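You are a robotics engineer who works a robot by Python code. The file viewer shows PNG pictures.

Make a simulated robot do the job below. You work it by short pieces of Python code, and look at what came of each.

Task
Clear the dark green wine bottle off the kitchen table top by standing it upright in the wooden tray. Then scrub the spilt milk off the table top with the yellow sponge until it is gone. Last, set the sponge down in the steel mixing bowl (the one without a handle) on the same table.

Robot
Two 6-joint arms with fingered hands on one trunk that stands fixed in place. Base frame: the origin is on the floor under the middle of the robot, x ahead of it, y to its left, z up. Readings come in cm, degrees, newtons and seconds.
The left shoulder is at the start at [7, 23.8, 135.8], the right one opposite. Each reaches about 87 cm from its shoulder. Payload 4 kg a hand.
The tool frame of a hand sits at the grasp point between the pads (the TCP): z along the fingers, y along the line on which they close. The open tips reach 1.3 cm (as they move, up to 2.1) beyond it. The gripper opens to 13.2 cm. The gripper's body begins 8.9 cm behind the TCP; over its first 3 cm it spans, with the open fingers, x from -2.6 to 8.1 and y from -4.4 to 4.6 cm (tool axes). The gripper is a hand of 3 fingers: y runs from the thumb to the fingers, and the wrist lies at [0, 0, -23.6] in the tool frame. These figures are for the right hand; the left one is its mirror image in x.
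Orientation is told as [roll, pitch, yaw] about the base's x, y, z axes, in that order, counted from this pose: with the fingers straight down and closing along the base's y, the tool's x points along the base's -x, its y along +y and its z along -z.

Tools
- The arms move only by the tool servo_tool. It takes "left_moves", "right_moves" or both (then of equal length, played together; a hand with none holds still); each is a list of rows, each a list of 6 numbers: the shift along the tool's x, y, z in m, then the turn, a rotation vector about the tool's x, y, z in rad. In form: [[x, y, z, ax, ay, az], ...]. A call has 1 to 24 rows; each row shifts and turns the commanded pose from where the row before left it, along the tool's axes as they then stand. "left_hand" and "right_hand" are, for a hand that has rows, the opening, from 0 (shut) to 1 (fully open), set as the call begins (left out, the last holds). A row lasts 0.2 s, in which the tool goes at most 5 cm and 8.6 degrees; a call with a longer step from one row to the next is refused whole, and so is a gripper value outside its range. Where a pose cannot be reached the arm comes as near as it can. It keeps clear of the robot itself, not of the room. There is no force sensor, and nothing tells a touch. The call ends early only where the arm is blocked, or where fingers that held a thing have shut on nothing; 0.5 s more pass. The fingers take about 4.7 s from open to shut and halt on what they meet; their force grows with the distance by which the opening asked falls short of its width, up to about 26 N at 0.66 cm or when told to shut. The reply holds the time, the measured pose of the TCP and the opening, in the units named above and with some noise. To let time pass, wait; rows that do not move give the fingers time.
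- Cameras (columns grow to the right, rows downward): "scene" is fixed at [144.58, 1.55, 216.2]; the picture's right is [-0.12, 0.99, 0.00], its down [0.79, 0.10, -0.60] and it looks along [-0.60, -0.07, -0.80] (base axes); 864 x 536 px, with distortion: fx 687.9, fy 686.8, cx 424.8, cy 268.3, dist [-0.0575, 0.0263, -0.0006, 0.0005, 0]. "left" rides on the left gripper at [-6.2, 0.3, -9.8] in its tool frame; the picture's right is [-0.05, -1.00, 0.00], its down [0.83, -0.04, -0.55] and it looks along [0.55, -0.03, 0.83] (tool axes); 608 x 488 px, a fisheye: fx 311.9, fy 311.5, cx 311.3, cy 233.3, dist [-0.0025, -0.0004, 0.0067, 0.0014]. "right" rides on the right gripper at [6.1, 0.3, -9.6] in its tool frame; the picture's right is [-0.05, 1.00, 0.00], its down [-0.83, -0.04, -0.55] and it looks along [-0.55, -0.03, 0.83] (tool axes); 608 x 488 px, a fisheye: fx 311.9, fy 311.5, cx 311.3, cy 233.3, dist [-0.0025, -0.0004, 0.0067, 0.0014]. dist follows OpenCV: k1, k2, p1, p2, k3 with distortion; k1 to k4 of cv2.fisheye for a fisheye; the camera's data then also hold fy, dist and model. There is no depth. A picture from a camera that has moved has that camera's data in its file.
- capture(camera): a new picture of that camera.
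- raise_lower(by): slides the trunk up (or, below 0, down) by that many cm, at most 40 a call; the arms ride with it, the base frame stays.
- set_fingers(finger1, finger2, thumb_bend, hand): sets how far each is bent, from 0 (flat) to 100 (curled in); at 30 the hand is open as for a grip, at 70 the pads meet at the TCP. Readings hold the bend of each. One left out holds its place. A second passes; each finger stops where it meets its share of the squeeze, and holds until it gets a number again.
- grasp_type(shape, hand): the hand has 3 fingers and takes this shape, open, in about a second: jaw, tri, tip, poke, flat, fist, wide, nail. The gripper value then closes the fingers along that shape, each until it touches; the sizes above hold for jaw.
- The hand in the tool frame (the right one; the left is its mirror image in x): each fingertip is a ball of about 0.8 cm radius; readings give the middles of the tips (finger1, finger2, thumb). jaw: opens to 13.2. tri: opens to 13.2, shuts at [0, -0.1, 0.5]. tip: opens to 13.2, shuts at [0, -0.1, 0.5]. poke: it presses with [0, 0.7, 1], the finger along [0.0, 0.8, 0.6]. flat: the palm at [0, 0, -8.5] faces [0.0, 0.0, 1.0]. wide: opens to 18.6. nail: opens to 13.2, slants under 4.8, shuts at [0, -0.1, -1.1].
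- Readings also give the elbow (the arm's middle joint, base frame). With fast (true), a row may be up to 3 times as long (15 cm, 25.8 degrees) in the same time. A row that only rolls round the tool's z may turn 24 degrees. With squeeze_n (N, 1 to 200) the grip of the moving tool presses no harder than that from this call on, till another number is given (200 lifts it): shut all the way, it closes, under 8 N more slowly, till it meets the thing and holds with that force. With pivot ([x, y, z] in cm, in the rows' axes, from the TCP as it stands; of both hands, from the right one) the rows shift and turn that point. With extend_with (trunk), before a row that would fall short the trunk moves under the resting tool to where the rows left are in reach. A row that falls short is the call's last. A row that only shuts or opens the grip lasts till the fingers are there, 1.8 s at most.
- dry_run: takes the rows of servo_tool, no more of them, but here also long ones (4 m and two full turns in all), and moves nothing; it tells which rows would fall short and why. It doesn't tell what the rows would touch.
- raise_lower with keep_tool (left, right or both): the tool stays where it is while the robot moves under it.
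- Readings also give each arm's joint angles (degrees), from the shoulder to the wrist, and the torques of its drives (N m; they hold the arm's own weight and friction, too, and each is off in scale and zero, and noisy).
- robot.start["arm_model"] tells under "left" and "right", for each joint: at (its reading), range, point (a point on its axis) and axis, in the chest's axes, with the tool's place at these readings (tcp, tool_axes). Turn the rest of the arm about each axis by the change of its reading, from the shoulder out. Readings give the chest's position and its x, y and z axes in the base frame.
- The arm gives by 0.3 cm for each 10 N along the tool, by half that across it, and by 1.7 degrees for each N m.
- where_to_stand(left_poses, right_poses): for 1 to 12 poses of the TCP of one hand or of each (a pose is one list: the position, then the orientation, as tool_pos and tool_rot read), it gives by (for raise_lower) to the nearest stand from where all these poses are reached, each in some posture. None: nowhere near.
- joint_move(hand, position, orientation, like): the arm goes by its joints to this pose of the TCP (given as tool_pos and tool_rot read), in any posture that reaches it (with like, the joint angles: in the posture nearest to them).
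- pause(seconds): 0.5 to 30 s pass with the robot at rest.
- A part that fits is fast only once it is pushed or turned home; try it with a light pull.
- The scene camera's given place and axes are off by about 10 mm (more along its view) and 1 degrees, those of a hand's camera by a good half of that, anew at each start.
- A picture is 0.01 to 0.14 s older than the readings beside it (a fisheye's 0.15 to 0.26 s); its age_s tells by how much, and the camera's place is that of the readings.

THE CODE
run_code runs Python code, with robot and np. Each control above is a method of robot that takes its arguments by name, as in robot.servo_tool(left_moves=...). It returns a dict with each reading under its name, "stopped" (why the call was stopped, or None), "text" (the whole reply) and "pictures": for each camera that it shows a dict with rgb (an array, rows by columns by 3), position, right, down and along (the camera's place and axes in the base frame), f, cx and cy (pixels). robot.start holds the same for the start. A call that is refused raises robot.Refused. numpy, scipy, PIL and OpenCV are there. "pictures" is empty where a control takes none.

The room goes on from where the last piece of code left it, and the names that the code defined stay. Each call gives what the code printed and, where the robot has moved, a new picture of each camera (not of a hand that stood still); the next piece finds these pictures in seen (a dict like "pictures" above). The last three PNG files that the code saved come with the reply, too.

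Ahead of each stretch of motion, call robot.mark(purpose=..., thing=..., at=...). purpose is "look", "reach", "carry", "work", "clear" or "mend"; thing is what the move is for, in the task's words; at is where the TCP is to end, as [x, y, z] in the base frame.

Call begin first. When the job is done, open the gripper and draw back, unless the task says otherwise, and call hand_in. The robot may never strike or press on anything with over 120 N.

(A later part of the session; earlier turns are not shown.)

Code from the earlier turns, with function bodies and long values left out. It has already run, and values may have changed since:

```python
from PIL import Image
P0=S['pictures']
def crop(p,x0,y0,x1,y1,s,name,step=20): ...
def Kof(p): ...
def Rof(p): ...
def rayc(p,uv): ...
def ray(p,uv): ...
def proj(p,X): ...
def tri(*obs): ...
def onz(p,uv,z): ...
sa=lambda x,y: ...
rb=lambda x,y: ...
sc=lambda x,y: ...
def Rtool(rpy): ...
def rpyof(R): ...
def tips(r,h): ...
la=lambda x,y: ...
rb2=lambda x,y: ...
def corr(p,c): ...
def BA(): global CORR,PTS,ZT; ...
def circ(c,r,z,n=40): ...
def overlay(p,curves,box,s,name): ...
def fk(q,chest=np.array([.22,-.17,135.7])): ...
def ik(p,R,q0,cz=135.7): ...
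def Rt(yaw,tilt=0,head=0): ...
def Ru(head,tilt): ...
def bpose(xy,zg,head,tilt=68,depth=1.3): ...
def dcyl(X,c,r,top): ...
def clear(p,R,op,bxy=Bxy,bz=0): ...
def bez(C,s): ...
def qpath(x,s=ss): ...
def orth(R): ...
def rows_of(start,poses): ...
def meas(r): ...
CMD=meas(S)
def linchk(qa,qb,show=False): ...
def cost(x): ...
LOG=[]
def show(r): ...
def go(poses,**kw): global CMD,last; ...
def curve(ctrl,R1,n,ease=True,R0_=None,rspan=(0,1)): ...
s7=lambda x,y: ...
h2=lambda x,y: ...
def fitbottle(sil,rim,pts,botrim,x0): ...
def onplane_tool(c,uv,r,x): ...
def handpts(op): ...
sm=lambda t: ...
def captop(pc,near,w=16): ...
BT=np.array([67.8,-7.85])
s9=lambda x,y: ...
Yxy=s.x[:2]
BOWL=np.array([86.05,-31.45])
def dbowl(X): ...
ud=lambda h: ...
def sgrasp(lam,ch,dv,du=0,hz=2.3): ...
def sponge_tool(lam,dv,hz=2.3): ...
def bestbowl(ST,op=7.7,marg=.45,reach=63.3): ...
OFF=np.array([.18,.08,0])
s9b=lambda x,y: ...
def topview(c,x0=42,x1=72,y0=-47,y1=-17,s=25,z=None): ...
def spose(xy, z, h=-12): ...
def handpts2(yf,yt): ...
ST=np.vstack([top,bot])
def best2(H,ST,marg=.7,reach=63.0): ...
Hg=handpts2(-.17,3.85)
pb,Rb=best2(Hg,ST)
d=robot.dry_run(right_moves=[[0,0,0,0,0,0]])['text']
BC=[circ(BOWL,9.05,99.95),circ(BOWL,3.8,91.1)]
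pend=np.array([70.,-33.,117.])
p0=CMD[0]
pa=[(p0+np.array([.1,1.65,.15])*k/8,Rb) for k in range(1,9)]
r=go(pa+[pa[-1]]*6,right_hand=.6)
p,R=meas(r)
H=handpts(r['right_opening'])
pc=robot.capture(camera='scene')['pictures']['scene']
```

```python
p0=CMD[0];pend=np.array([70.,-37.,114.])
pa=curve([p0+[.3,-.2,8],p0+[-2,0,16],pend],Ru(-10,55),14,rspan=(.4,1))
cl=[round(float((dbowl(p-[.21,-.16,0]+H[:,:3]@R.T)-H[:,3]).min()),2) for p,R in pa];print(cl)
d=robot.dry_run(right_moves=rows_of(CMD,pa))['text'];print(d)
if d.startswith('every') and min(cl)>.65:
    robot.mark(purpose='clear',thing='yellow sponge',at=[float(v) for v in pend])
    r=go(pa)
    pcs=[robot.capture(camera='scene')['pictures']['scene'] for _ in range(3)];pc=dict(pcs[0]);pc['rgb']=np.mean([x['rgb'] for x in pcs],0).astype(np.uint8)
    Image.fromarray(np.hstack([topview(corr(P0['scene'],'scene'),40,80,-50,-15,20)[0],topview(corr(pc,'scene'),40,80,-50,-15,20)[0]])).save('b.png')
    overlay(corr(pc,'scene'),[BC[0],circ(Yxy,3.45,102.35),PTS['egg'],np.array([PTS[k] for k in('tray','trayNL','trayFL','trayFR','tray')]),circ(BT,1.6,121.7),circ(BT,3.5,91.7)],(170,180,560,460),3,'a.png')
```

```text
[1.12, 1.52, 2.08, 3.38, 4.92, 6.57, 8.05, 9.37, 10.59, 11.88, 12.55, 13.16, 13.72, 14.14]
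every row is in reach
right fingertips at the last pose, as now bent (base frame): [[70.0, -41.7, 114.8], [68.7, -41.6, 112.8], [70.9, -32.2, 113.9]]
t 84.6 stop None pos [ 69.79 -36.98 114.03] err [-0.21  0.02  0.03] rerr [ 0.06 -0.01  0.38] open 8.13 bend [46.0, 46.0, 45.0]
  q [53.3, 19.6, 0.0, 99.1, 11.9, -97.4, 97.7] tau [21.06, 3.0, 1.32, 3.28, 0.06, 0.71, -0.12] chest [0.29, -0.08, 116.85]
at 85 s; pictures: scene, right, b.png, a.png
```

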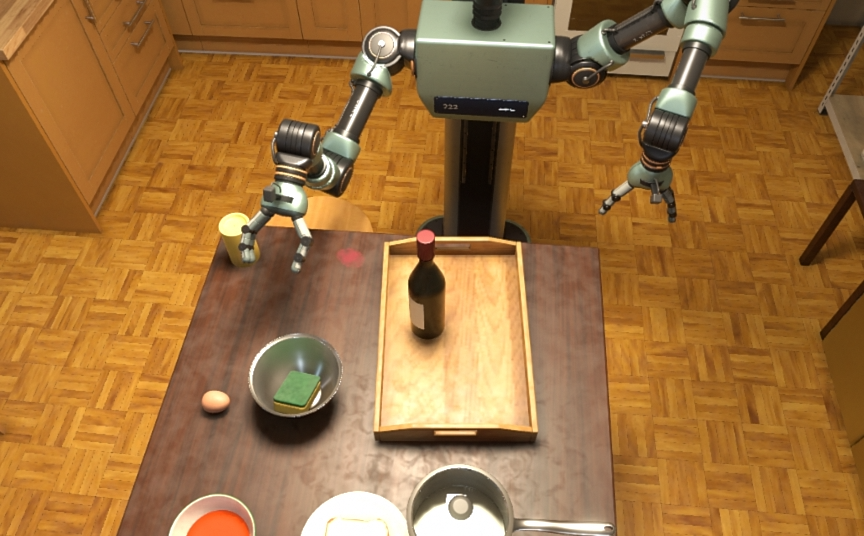

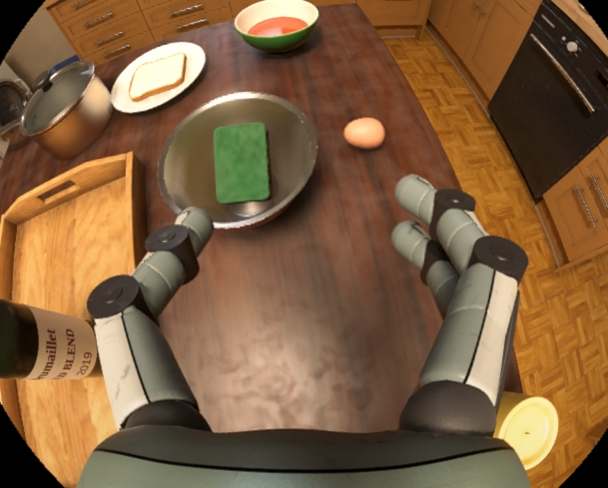

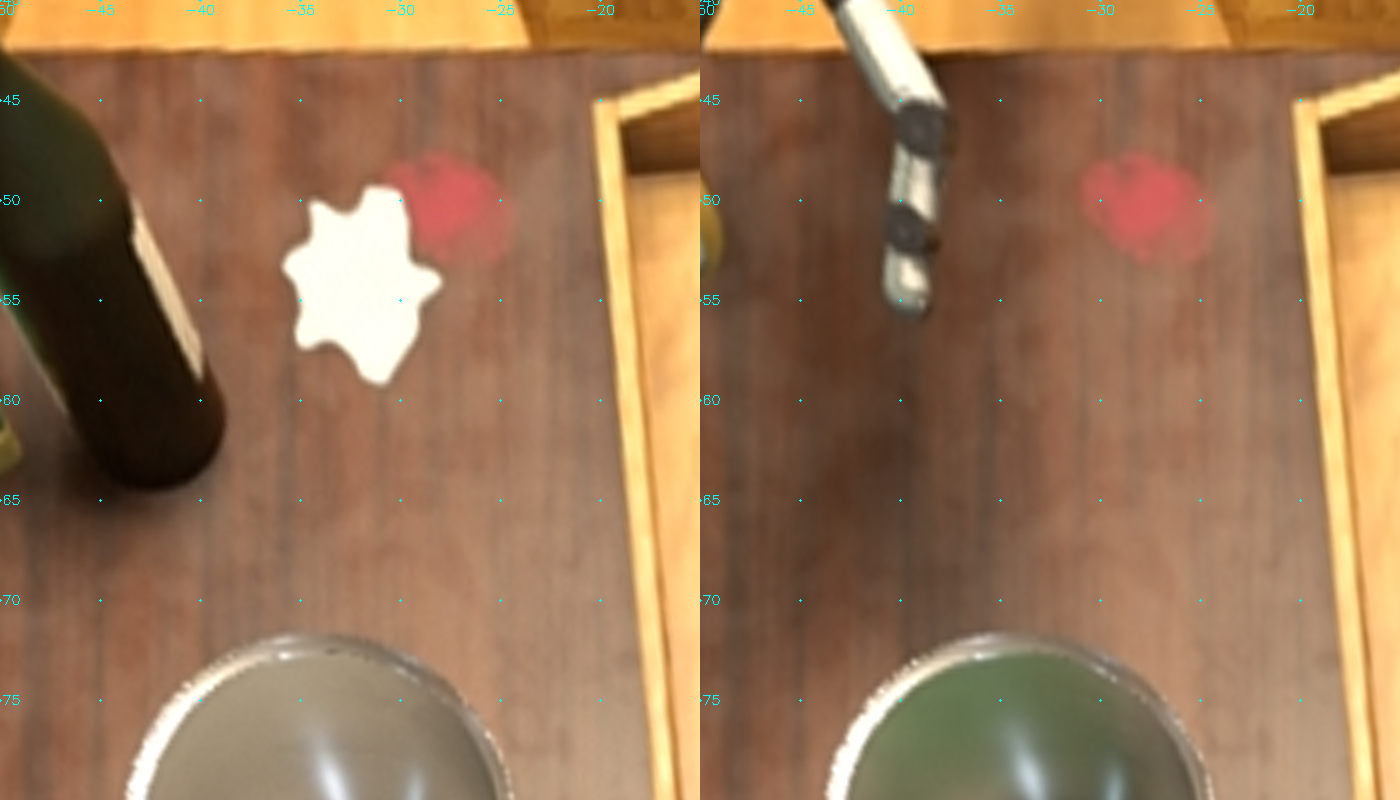

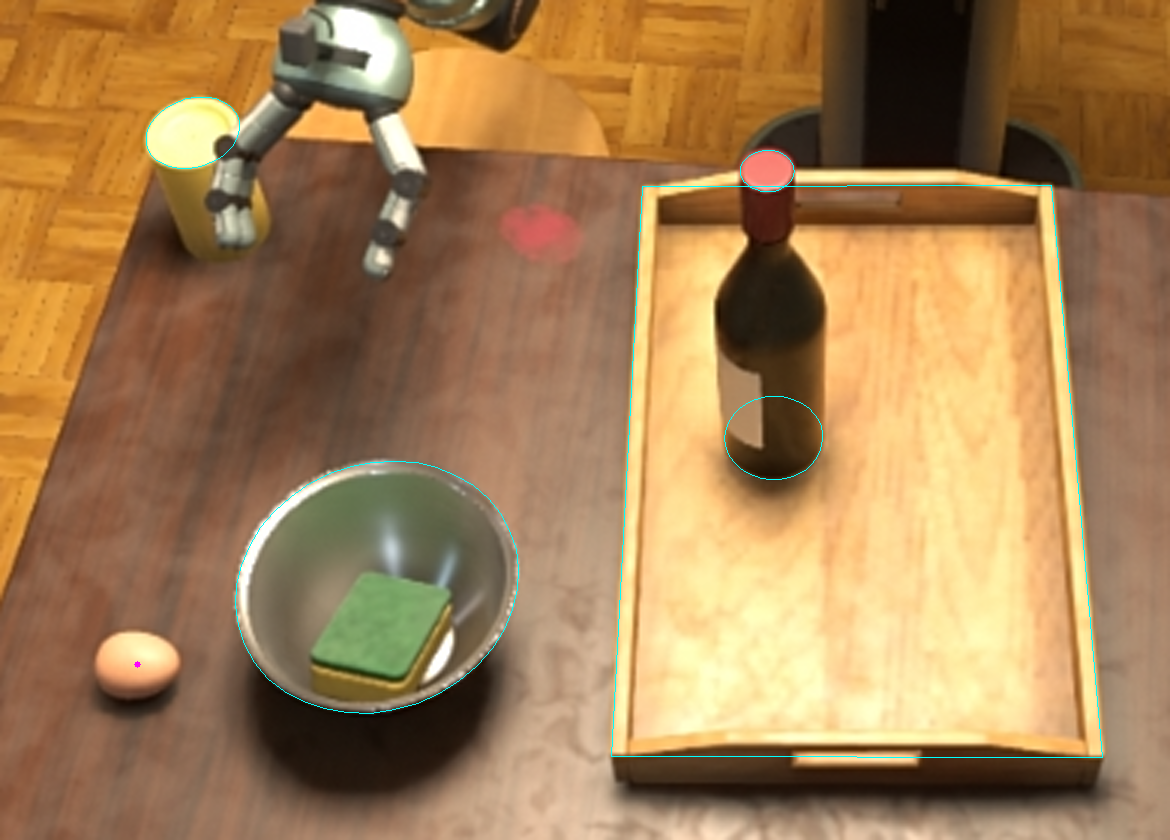

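Request:
hand_in()

```text
Handed in.
```

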